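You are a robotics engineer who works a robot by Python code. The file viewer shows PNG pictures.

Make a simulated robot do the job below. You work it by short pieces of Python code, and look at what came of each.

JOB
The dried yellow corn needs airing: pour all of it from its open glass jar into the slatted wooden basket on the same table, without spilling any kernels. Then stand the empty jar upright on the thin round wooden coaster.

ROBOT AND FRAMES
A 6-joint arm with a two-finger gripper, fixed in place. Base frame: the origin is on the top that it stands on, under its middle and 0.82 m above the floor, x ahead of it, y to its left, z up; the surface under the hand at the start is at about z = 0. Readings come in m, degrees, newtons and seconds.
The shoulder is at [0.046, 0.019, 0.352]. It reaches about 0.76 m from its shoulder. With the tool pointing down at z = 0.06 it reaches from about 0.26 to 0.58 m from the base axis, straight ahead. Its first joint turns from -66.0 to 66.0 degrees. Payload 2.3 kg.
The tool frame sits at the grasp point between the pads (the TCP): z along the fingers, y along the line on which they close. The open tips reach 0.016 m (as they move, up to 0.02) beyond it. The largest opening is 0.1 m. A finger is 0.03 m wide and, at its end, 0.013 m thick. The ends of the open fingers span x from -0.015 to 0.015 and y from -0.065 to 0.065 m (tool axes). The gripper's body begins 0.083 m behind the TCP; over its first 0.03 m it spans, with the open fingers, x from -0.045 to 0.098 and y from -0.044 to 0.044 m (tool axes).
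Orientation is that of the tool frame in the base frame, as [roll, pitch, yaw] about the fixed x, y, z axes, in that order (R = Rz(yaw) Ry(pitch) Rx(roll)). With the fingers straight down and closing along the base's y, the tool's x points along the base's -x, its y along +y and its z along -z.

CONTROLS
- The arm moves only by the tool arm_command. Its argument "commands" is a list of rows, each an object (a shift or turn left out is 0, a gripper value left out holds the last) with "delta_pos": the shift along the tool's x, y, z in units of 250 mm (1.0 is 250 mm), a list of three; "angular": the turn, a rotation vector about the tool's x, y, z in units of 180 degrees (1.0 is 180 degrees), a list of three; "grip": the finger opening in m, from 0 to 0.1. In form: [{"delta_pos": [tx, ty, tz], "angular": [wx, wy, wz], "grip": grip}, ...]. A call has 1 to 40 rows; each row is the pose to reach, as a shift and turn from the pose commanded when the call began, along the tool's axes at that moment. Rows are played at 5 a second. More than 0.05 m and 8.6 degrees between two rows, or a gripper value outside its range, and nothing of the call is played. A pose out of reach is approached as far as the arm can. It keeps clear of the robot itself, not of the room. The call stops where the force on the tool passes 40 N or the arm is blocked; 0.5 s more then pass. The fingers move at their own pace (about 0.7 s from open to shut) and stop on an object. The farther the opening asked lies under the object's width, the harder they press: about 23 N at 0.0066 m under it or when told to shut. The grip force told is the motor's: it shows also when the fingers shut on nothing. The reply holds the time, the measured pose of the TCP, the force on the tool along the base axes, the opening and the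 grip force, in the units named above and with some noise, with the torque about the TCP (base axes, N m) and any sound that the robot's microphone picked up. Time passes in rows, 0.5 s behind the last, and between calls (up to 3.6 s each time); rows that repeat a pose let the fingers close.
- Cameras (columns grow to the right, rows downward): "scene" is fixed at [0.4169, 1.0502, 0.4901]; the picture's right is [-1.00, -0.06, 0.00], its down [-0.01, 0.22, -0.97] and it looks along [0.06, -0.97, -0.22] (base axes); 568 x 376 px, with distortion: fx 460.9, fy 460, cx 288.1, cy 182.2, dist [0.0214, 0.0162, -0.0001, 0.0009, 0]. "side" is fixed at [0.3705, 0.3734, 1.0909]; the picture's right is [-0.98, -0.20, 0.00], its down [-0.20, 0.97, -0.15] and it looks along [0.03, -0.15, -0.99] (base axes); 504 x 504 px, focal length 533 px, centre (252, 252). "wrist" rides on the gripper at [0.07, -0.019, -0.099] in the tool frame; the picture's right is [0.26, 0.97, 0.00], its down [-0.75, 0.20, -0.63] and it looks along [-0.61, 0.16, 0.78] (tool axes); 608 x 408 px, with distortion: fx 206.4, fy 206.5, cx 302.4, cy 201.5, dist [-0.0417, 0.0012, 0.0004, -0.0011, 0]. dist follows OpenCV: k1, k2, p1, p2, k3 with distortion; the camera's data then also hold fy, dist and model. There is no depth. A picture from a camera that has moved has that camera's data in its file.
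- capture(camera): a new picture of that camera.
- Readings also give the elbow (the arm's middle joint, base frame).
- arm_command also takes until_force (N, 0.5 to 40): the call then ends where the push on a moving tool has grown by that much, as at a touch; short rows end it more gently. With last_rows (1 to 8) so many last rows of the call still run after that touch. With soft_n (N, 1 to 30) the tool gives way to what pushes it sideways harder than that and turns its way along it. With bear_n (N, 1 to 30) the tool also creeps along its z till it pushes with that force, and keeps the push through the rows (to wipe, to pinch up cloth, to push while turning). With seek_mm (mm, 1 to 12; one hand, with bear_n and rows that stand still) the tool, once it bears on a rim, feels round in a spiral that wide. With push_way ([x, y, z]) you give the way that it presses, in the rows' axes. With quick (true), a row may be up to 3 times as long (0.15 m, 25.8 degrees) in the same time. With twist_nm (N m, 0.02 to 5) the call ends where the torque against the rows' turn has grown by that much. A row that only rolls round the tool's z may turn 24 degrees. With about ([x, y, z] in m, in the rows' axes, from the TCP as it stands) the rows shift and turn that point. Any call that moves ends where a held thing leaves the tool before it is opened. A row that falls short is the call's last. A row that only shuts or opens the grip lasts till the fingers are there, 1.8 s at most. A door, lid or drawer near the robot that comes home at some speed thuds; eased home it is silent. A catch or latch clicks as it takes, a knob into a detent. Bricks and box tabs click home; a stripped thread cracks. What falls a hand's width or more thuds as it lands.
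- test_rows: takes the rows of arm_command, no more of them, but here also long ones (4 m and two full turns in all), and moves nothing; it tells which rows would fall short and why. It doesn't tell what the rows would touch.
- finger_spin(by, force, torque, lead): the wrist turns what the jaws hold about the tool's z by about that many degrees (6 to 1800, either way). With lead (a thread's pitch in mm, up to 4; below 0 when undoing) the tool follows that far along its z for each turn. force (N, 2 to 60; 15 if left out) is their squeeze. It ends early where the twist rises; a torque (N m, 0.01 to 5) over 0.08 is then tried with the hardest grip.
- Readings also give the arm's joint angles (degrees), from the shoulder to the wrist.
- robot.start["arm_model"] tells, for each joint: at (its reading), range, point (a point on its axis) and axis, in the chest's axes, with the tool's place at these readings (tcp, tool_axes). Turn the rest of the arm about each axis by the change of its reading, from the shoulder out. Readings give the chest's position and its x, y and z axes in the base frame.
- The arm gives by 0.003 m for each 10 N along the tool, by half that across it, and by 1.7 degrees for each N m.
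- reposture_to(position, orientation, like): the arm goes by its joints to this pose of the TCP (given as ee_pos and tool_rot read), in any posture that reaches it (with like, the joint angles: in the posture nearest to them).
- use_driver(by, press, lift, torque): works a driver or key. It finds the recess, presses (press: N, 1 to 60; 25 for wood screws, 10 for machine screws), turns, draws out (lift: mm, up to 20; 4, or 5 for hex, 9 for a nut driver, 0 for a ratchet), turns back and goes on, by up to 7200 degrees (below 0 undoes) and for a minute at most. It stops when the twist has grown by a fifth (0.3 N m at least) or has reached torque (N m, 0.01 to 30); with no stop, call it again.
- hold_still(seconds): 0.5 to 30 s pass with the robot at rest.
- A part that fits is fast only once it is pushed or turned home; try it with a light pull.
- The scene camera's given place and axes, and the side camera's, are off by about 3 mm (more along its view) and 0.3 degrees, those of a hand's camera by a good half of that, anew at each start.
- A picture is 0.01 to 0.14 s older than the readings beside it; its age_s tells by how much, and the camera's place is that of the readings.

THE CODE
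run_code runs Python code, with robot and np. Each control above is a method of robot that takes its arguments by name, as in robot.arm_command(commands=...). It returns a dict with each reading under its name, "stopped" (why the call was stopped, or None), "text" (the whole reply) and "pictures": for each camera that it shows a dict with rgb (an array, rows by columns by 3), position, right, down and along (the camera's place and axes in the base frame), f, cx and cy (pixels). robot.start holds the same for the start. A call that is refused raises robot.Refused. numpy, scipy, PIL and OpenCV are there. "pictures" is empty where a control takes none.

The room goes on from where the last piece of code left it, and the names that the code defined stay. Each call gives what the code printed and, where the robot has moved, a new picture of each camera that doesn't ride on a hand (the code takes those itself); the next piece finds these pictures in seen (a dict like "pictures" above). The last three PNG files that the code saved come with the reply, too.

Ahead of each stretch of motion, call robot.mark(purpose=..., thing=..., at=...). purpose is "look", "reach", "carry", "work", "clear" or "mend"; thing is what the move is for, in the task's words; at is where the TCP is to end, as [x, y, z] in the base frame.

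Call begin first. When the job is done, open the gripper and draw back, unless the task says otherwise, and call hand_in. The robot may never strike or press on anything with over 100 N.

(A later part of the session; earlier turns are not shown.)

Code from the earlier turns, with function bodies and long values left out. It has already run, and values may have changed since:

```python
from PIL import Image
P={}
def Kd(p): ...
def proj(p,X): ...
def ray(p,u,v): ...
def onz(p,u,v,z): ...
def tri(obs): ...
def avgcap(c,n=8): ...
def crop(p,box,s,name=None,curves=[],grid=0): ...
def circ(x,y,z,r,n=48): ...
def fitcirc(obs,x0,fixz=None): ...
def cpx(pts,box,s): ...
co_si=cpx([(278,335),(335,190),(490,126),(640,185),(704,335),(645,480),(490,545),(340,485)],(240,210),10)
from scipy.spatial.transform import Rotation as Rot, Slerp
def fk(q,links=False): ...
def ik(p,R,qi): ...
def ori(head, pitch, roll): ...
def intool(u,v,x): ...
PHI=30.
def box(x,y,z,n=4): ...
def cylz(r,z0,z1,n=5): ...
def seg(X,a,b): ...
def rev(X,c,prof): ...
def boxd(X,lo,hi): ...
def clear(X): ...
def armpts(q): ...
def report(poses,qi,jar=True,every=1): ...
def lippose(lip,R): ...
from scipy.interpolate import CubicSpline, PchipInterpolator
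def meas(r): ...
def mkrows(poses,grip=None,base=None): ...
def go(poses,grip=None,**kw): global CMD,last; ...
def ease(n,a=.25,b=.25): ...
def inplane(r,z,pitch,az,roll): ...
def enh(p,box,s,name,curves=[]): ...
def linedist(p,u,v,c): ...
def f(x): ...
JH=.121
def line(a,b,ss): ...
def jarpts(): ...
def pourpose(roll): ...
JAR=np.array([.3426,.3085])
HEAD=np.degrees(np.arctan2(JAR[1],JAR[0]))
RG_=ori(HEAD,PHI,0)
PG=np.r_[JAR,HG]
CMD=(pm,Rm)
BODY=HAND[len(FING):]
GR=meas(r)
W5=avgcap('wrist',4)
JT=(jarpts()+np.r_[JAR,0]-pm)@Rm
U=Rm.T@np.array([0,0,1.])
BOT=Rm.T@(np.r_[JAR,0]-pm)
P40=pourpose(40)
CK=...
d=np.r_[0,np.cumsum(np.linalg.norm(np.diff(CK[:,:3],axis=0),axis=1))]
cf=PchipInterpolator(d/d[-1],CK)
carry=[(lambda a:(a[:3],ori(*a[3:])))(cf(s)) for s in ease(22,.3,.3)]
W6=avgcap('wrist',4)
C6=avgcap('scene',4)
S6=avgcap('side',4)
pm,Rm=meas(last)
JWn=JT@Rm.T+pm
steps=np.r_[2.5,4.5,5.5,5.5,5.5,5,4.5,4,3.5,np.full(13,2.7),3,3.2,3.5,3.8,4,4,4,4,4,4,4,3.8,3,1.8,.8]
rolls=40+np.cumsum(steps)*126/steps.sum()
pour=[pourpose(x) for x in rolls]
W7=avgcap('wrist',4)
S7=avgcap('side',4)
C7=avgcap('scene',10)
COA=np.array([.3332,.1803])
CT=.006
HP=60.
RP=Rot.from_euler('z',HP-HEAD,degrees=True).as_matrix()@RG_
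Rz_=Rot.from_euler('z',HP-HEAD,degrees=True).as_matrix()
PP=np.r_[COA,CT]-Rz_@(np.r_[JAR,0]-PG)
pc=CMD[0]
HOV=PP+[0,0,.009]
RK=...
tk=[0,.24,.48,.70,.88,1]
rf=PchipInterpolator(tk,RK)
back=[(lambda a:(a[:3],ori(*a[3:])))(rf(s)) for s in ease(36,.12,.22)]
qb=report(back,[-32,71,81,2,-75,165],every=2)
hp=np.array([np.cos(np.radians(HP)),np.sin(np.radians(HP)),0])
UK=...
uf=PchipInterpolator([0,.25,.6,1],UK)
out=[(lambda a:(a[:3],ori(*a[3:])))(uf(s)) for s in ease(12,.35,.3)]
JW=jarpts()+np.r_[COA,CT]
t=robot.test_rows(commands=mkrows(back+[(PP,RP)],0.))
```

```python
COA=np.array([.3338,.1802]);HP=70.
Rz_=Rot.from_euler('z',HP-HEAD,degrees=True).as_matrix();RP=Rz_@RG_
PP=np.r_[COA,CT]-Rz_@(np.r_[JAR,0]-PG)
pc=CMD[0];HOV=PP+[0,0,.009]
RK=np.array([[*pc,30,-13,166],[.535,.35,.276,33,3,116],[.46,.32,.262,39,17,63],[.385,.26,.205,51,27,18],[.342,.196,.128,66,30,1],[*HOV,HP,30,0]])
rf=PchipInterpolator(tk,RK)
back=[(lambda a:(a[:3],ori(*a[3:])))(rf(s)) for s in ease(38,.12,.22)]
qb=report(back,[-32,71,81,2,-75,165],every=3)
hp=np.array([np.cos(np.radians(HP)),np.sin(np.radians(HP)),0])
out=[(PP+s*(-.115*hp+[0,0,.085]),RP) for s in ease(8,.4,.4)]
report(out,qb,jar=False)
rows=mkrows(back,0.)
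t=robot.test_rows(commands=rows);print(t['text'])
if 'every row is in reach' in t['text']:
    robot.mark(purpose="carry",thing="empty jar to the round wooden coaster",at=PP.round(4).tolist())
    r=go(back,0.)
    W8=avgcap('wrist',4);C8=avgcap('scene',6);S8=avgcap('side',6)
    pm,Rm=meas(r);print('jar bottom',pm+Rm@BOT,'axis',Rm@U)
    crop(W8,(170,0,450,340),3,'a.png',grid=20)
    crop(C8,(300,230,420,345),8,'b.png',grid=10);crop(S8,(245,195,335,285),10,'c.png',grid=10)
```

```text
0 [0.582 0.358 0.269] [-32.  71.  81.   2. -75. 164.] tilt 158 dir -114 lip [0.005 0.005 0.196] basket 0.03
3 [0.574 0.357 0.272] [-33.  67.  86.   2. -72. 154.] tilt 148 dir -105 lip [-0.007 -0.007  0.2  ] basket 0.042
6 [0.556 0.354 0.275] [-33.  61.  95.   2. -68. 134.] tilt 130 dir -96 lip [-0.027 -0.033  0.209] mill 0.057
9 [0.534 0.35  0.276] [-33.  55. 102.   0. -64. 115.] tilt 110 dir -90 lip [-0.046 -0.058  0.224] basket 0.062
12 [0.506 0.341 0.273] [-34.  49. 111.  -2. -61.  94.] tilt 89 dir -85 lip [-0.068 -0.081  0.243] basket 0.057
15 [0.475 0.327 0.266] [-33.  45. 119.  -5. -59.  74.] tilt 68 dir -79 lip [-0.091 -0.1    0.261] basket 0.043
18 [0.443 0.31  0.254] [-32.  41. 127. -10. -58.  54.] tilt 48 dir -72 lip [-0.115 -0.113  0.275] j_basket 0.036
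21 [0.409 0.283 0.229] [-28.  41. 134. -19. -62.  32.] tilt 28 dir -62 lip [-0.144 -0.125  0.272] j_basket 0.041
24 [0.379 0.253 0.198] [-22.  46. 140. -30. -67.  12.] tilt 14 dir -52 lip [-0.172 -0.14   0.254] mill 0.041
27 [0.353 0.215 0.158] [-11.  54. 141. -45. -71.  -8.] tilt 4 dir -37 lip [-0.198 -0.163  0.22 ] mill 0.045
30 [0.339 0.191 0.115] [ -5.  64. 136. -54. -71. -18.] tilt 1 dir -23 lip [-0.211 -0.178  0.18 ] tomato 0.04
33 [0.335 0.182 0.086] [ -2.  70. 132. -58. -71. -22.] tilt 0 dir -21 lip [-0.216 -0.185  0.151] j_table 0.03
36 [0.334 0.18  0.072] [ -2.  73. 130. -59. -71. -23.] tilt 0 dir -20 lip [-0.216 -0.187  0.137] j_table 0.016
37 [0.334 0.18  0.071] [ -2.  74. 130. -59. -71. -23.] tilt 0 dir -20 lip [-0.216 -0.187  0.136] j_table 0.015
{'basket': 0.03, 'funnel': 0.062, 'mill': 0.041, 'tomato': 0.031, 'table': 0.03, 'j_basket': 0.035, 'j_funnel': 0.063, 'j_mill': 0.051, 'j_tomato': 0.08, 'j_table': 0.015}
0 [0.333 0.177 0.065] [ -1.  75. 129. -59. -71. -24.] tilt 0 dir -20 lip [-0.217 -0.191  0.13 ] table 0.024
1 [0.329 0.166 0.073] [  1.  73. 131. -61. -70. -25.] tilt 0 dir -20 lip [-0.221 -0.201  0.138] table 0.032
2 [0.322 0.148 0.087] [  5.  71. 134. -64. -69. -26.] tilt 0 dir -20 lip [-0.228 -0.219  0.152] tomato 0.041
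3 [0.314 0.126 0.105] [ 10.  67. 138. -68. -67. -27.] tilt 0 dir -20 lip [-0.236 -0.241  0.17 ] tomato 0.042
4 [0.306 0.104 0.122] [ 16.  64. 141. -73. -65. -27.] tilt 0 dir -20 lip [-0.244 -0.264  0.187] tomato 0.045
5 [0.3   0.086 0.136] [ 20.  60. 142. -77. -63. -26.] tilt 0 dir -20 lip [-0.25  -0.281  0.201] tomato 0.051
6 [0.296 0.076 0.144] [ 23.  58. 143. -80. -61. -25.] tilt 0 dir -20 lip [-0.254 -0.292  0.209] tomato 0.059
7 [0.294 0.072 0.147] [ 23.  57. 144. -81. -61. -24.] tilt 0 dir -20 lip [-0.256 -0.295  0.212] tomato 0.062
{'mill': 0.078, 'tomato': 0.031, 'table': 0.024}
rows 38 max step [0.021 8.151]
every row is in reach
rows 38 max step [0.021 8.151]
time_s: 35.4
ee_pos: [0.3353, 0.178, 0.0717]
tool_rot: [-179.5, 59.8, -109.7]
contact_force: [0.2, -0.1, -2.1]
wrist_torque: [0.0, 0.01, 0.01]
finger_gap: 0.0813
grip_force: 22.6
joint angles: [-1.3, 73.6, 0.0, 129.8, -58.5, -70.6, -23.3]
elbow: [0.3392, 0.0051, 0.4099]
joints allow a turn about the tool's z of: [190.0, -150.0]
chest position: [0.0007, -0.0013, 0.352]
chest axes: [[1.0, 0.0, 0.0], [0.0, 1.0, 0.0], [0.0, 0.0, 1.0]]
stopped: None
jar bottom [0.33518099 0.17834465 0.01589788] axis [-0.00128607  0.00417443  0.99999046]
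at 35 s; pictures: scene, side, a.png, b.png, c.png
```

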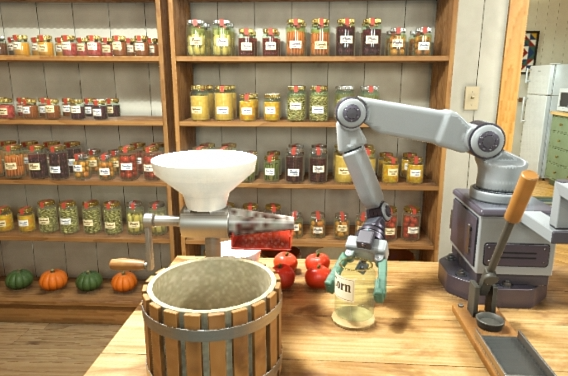

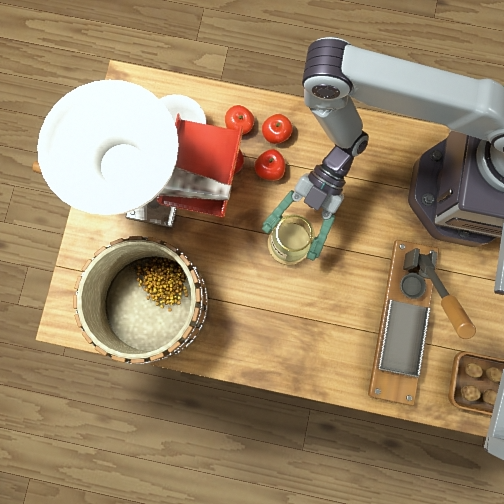

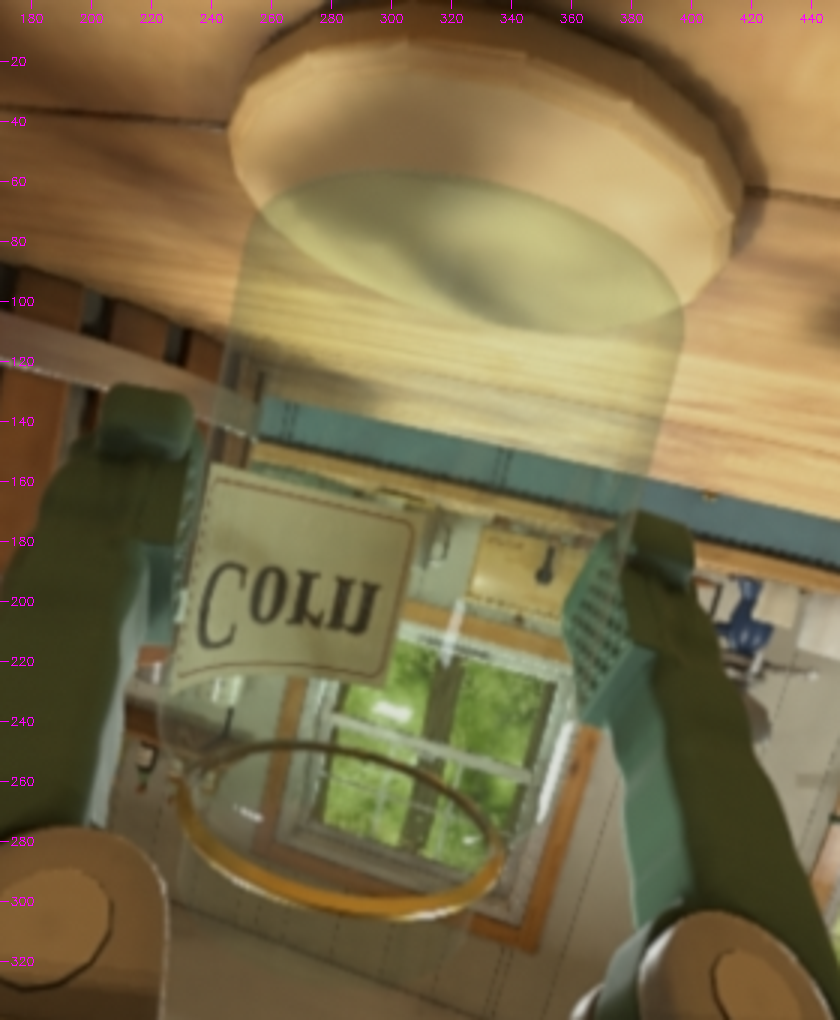

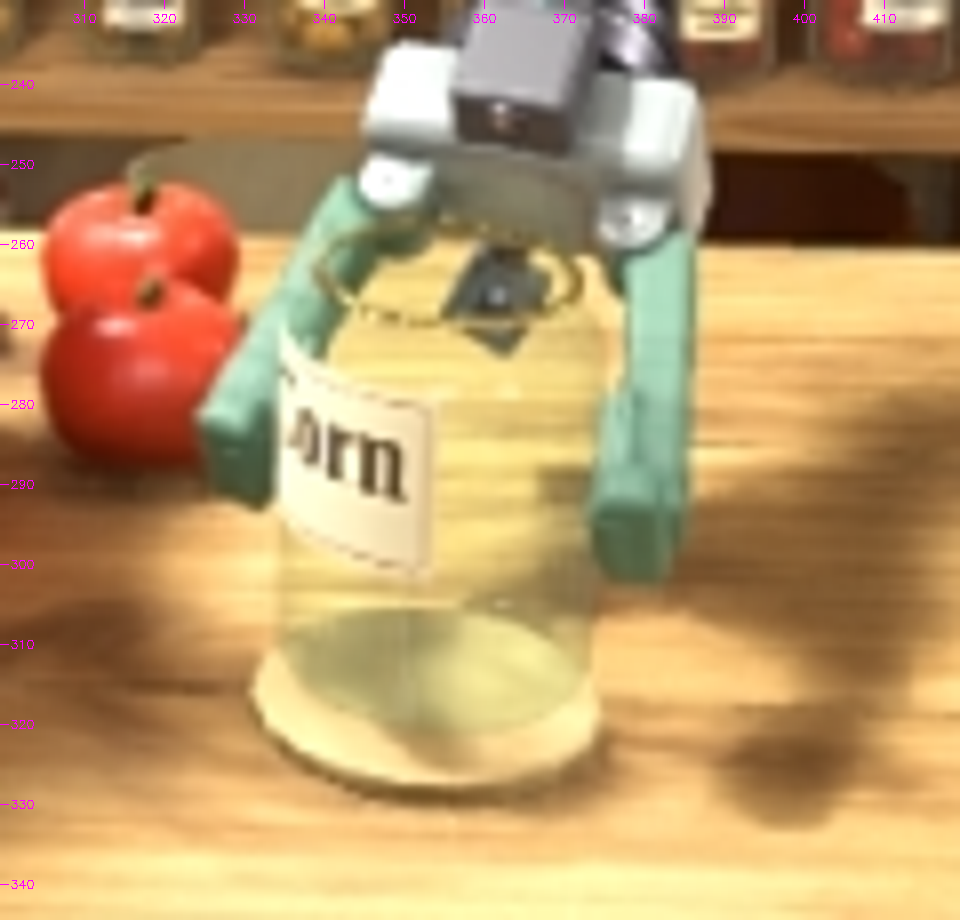

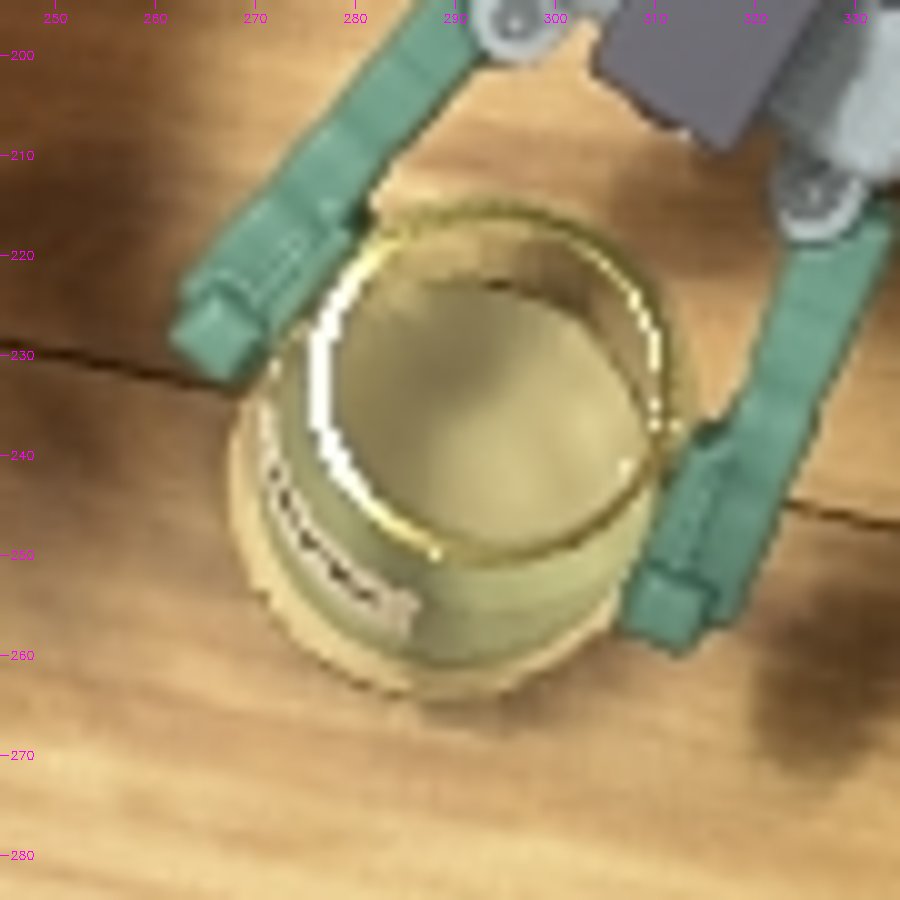

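```python
ring=cpx([(320,375),(370,260),(495,210),(610,260),(662,390),(610,510),(490,558),(375,510)],(245,195),10)
fj,_=fitcirc([(S8,ring)],[.334,.176,.122,.0325],fixz=.122);fc,_=fitcirc([(P['side'],co_si)],[.334,.176,.006,.044],fixz=.006)
print(fj,fc);dxy=np.clip(fc[:2]-fj[:2],-.004,.004);print('correction',dxy)
pc,Rc=CMD
down=[(pc+np.r_[dxy*min(1,(i+1)/2),-dz],Rc) for i,dz in enumerate([.003,.0055,.0075,.009,.0105,.012,.0135])]
robot.mark(purpose="carry",thing="empty jar onto the round wooden coaster",at=(pc+np.r_[dxy,-.0097]).round(4).tolist())
r=go(down,0.,until_force=3.5)
W9=avgcap('wrist',4);C9=avgcap('scene',6)
crop(W9,(170,0,450,340),3,'a.png',grid=20);crop(C9,(300,230,420,345),8,'b.png',grid=10);
```

```text
[0.333  0.1766 0.122  0.0322] [ 0.3346  0.176  -0.3741  0.044 ]
correction [ 0.0016 -0.0006]
rows 7 max step [0.003 0.   ]
time_s: 36.8
ee_pos: [0.336, 0.1784, 0.0646]
tool_rot: [-179.5, 59.8, -109.7]
contact_force: [-0.3, 0.2, -2.2]
wrist_torque: [0.01, 0.0, 0.0]
finger_gap: 0.0813
grip_force: 22.8
joint angles: [-1.2, 74.8, 0.0, 128.6, -58.6, -70.5, -23.3]
elbow: [0.3433, 0.0077, 0.4037]
joints allow a turn about the tool's z of: [190.0, -150.0]
chest position: [0.0007, -0.0013, 0.352]
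chest axes: [[1.0, 0.0, 0.0], [0.0, 1.0, 0.0], [0.0, 0.0, 1.0]]
stopped in row 5: the force on the tool changed by as much as was asked; the commanded pose now lies on the row's line, as far along as the tool got
stopped: stopped in row 5: the force on the tool changed by as much as was asked; the commanded pose now lies on the row's line, as far along as the tool got
at 37 s; pictures: scene, side, a.png, b.png
```

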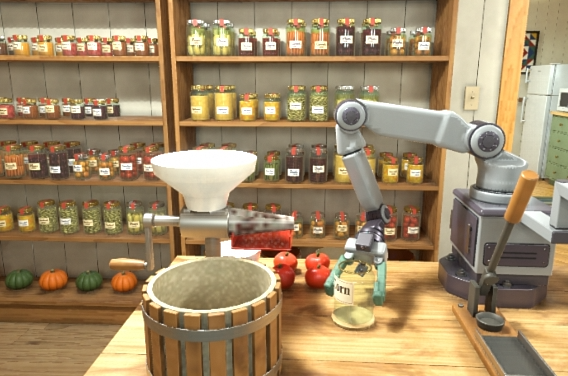

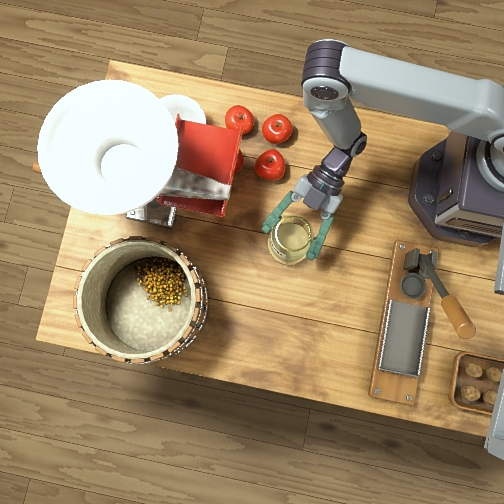

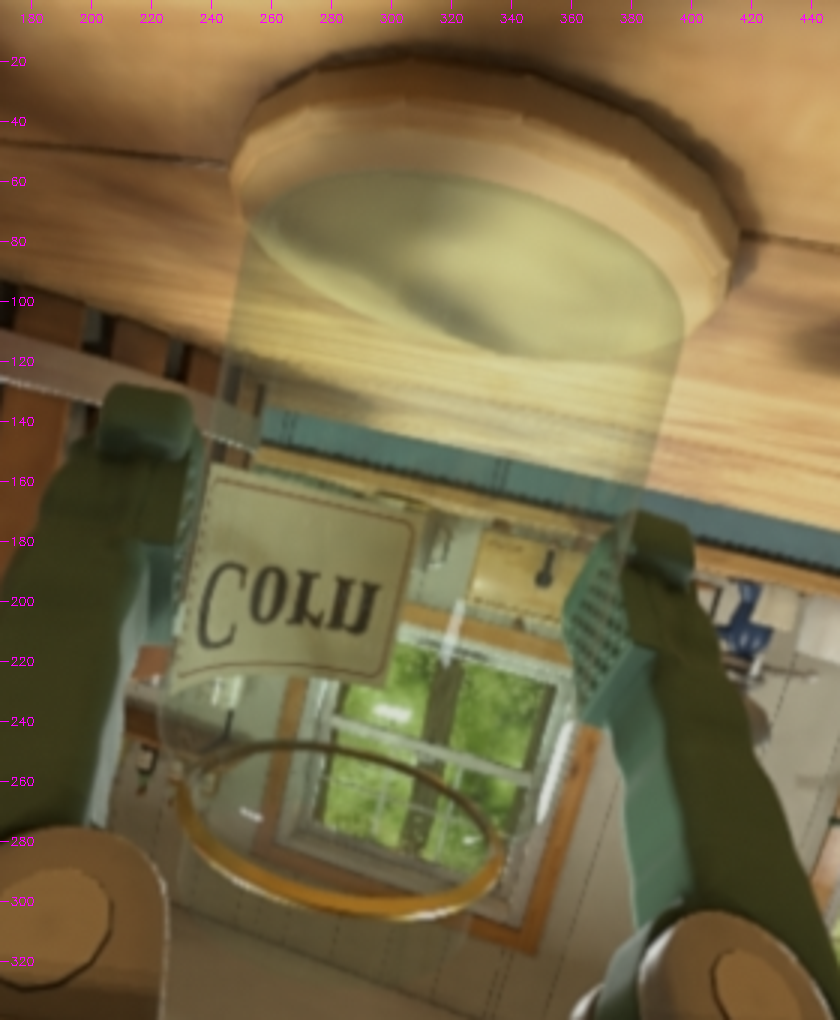

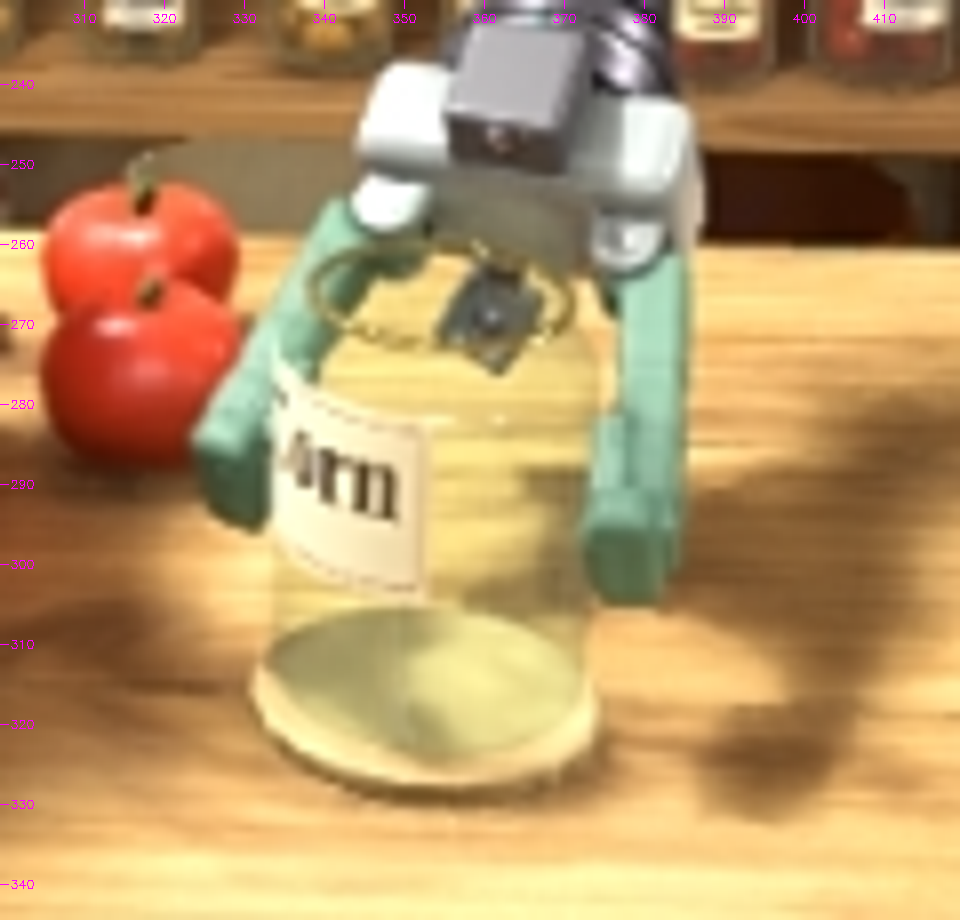

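```python
pc,Rc=CMD
st=[(pc+[0,0,-.0007],Rc),(pc+[0,0,-.0012],Rc),(pc+[0,0,-.0012],Rc),(pc+[0,0,-.0012],Rc)]
robot.mark(purpose="carry",thing="empty jar onto the round wooden coaster",at=st[-1][0].round(4).tolist())
r=go(st,0.)
```

```text
rows 4 max step [0.001 0.   ]
time_s: 37.7
ee_pos: [0.3361, 0.1782, 0.0644]
tool_rot: [-179.7, 60.1, -109.4]
contact_force: [-0.3, 1.5, 2.5]
mean force: [-0.61, 1.83, 2.95]
wrist_torque: [0.01, 0.04, -0.01]
finger_gap: 0.0813
grip_force: 22.8
joint angles: [-0.9, 74.8, 0.0, 128.1, -59.6, -70.1, -22.9]
elbow: [0.3414, 0.0052, 0.4049]
joints allow a turn about the tool's z of: [190.0, -150.0]
chest position: [0.0007, -0.0013, 0.352]
chest axes: [[1.0, 0.0, 0.0], [0.0, 1.0, 0.0], [0.0, 0.0, 1.0]]
stopped: None
at 38 s; pictures: scene, side
```

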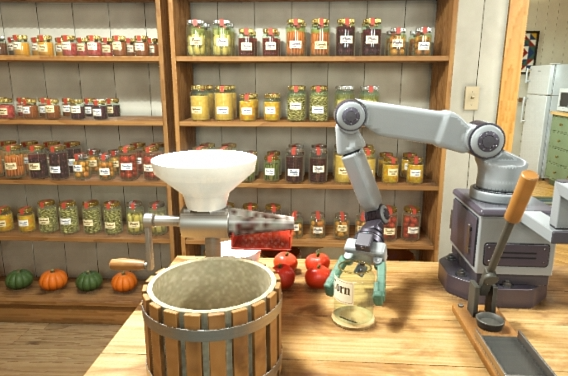

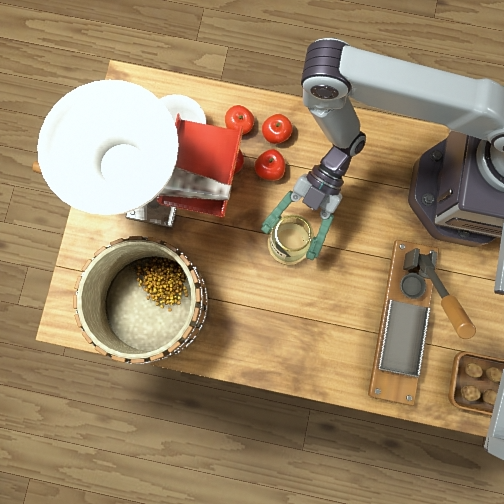

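```python
pc,Rc=CMD
out=[(pc,Rc)]+[(pc+s*(-.115*hp+[0,0,.083]),Rc) for s in ease(9,.45,.4)]
robot.mark(purpose="clear",thing="empty jar on the coaster",at=out[-1][0].round(4).tolist())
r=go(out,.1)
WA=avgcap('wrist',6);CA=avgcap('scene',8);SA=avgcap('side',8)
crop(WA,(60,0,548,408),3,'a.png')
crop(CA,(80,190,480,376),4,'b.png');crop(SA,(20,100,420,440),4,'c.png');
```

```text
rows 10 max step [0.027 0.   ]
time_s: 41.1
ee_pos: [0.2969, 0.0687, 0.1447]
tool_rot: [-179.7, 60.0, -109.6]
contact_force: [-0.4, -0.3, 0.2]
wrist_torque: [-0.01, 0.0, -0.01]
finger_gap: 0.0995
grip_force: 0.0
joint angles: [24.0, 57.6, 0.0, 142.1, -82.7, -60.5, -23.0]
elbow: [0.2868, -0.1228, 0.4887]
joints allow a turn about the tool's z of: [190.0, -150.0]
chest position: [0.0007, -0.0013, 0.352]
chest axes: [[1.0, 0.0, 0.0], [0.0, 1.0, 0.0], [0.0, 0.0, 1.0]]
stopped: None
at 41 s; pictures: scene, side, a.png, b.png, c.png
```

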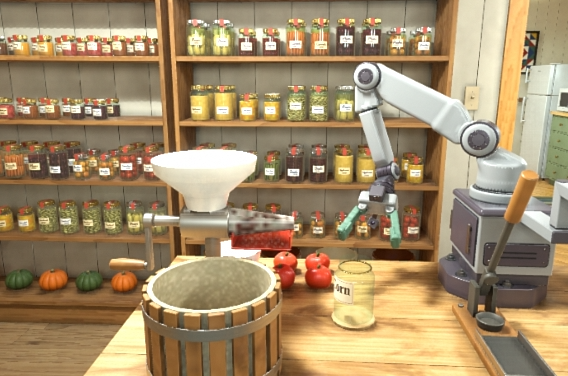

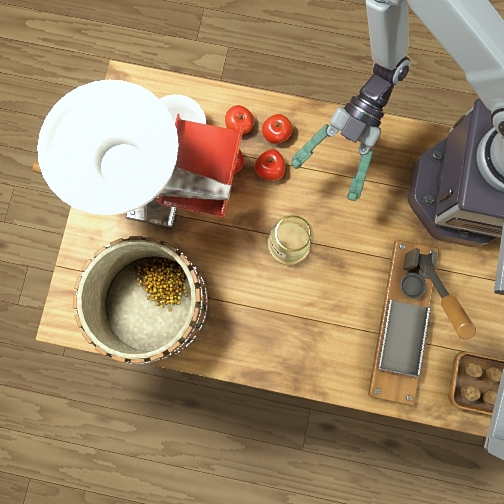

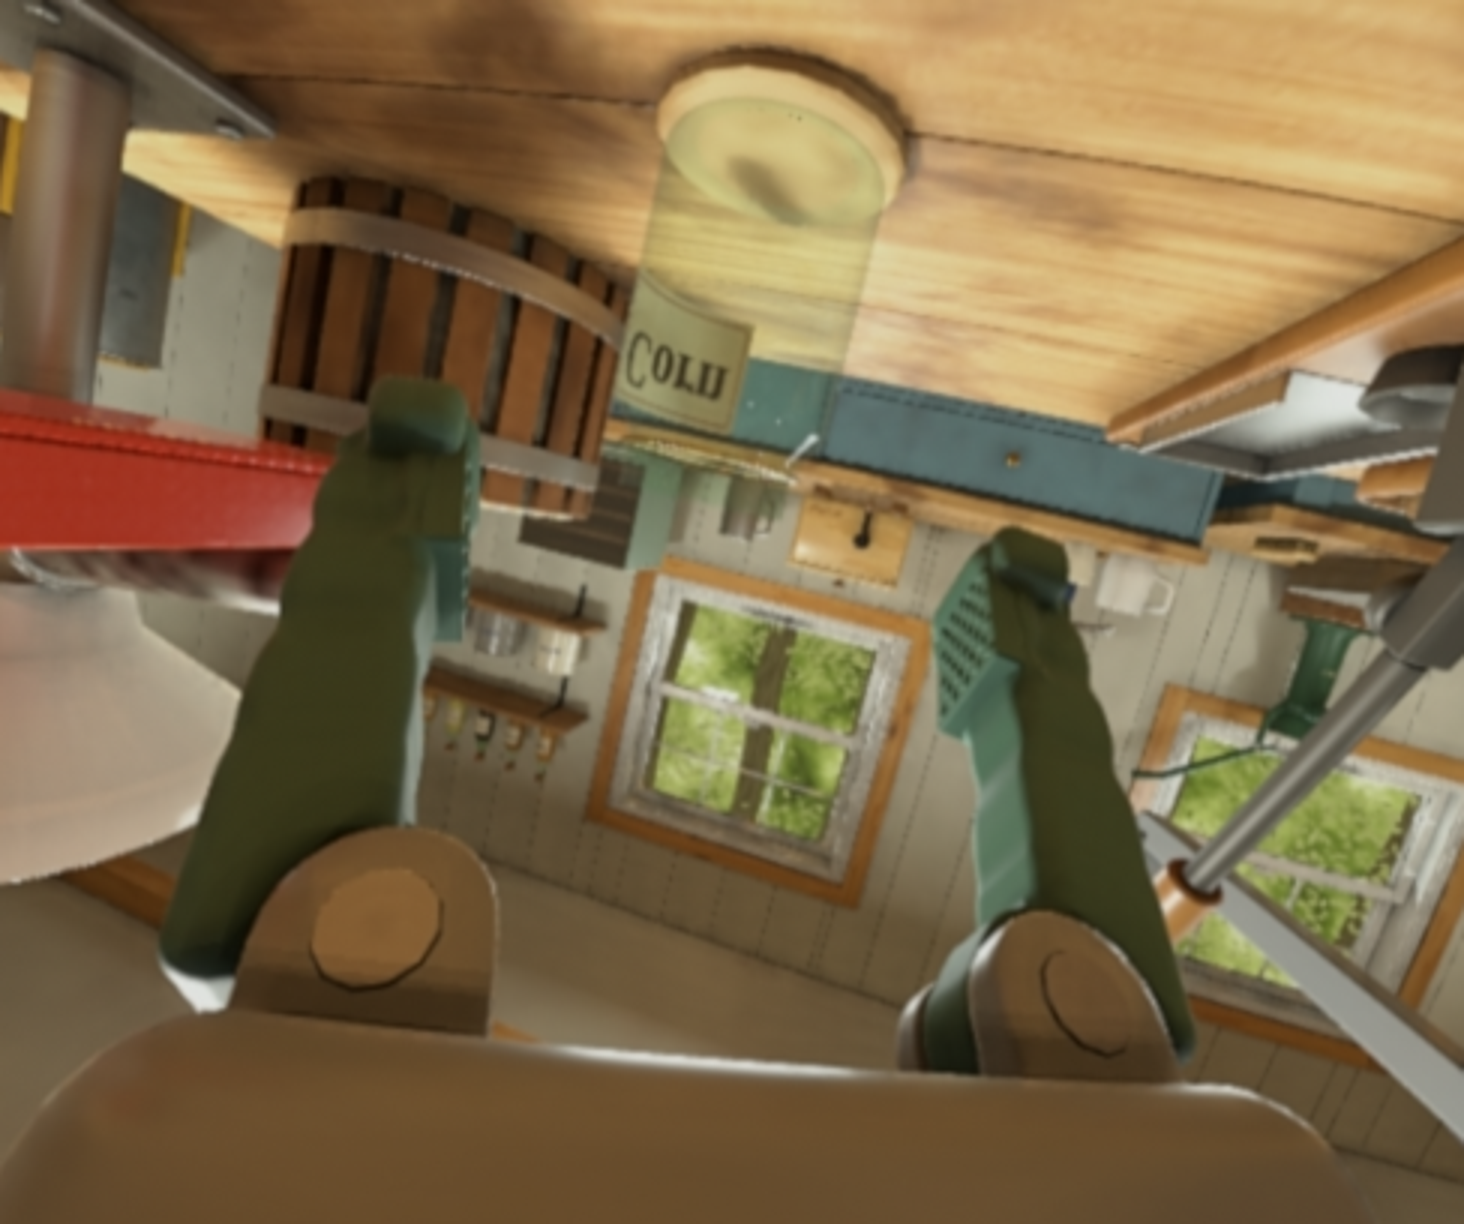

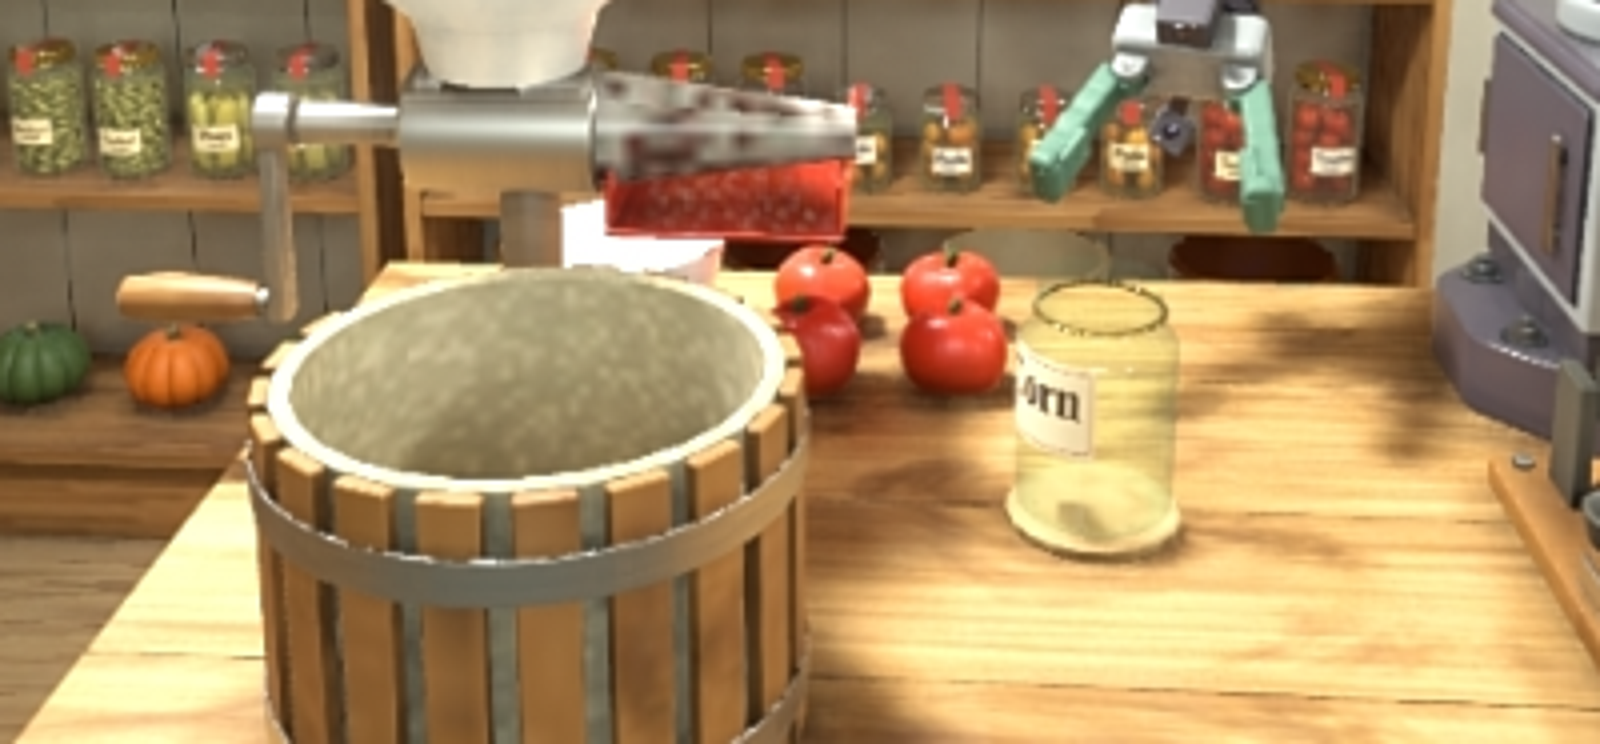

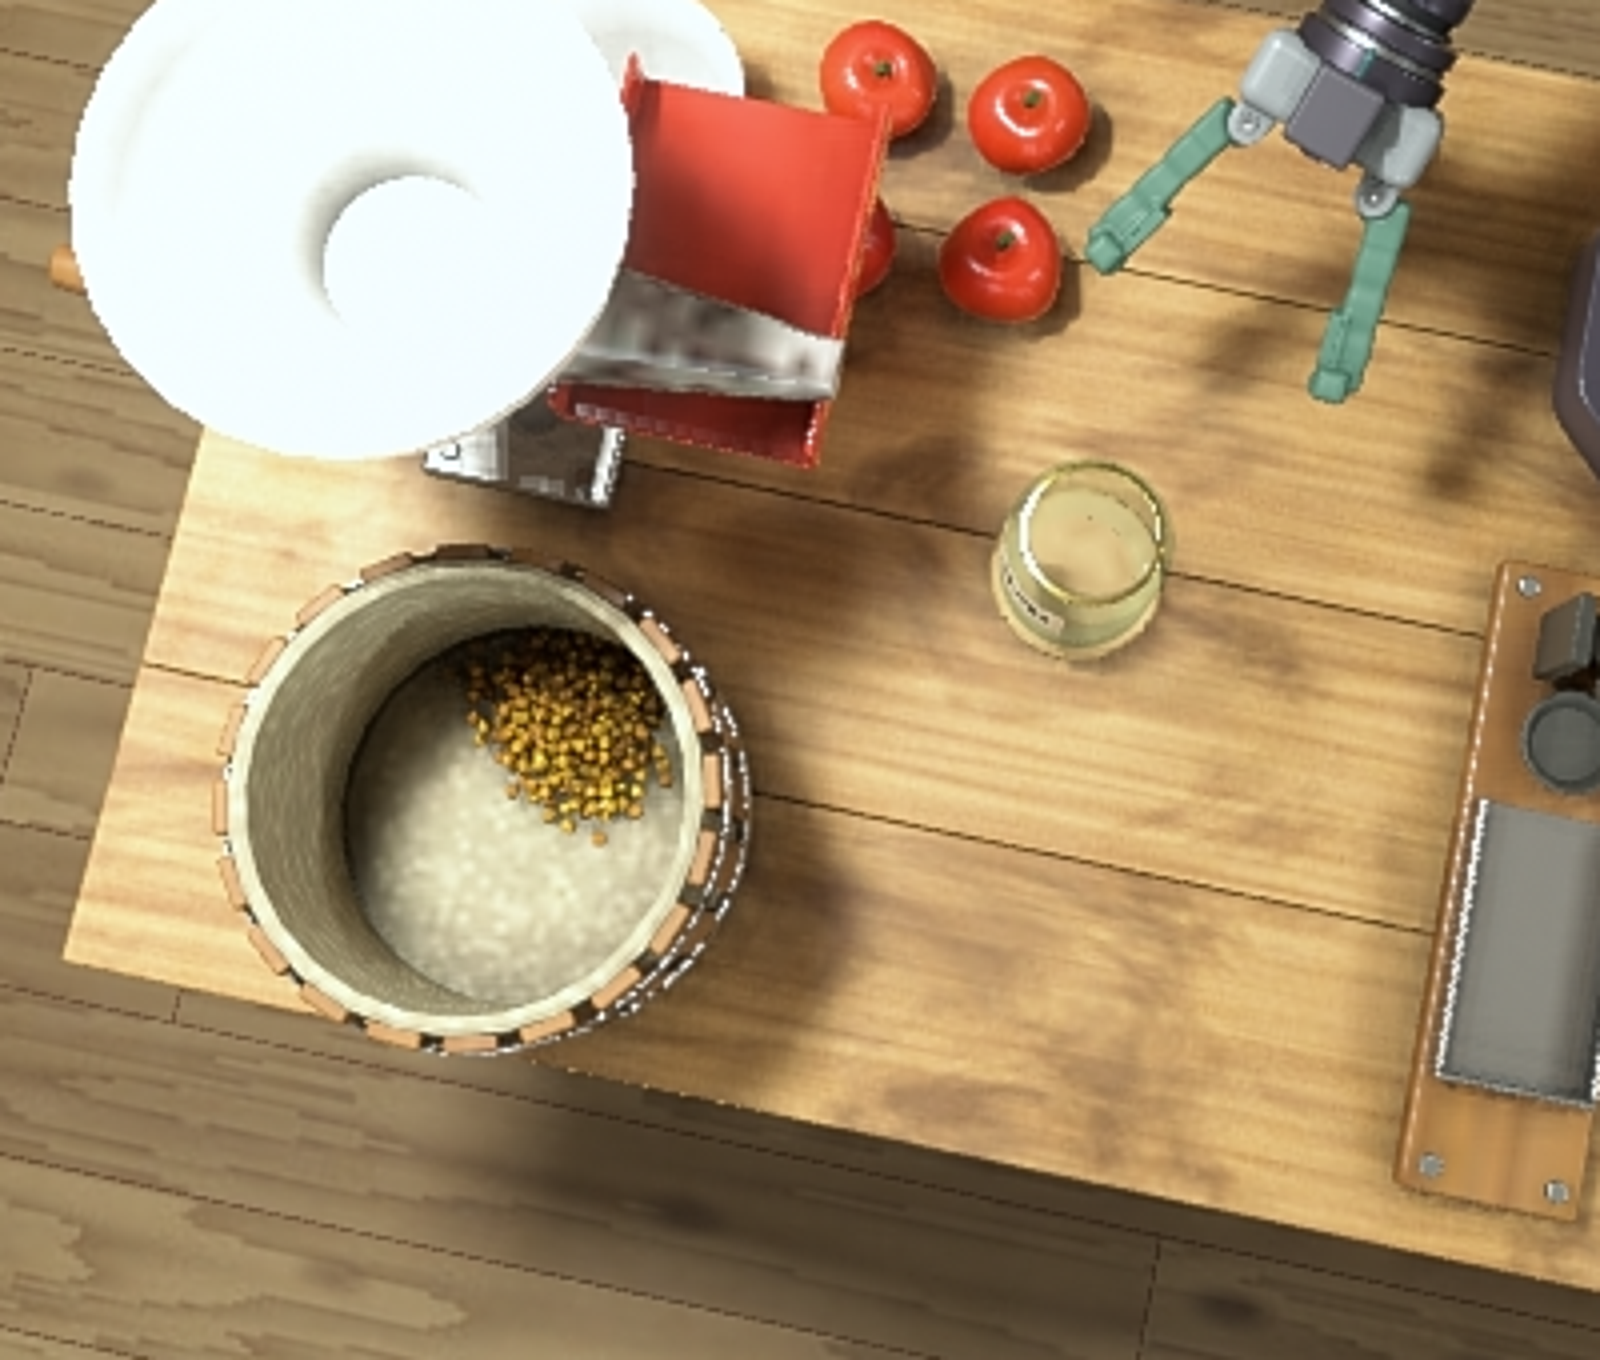

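Request:
hand_in()

```text
Handed in.
```

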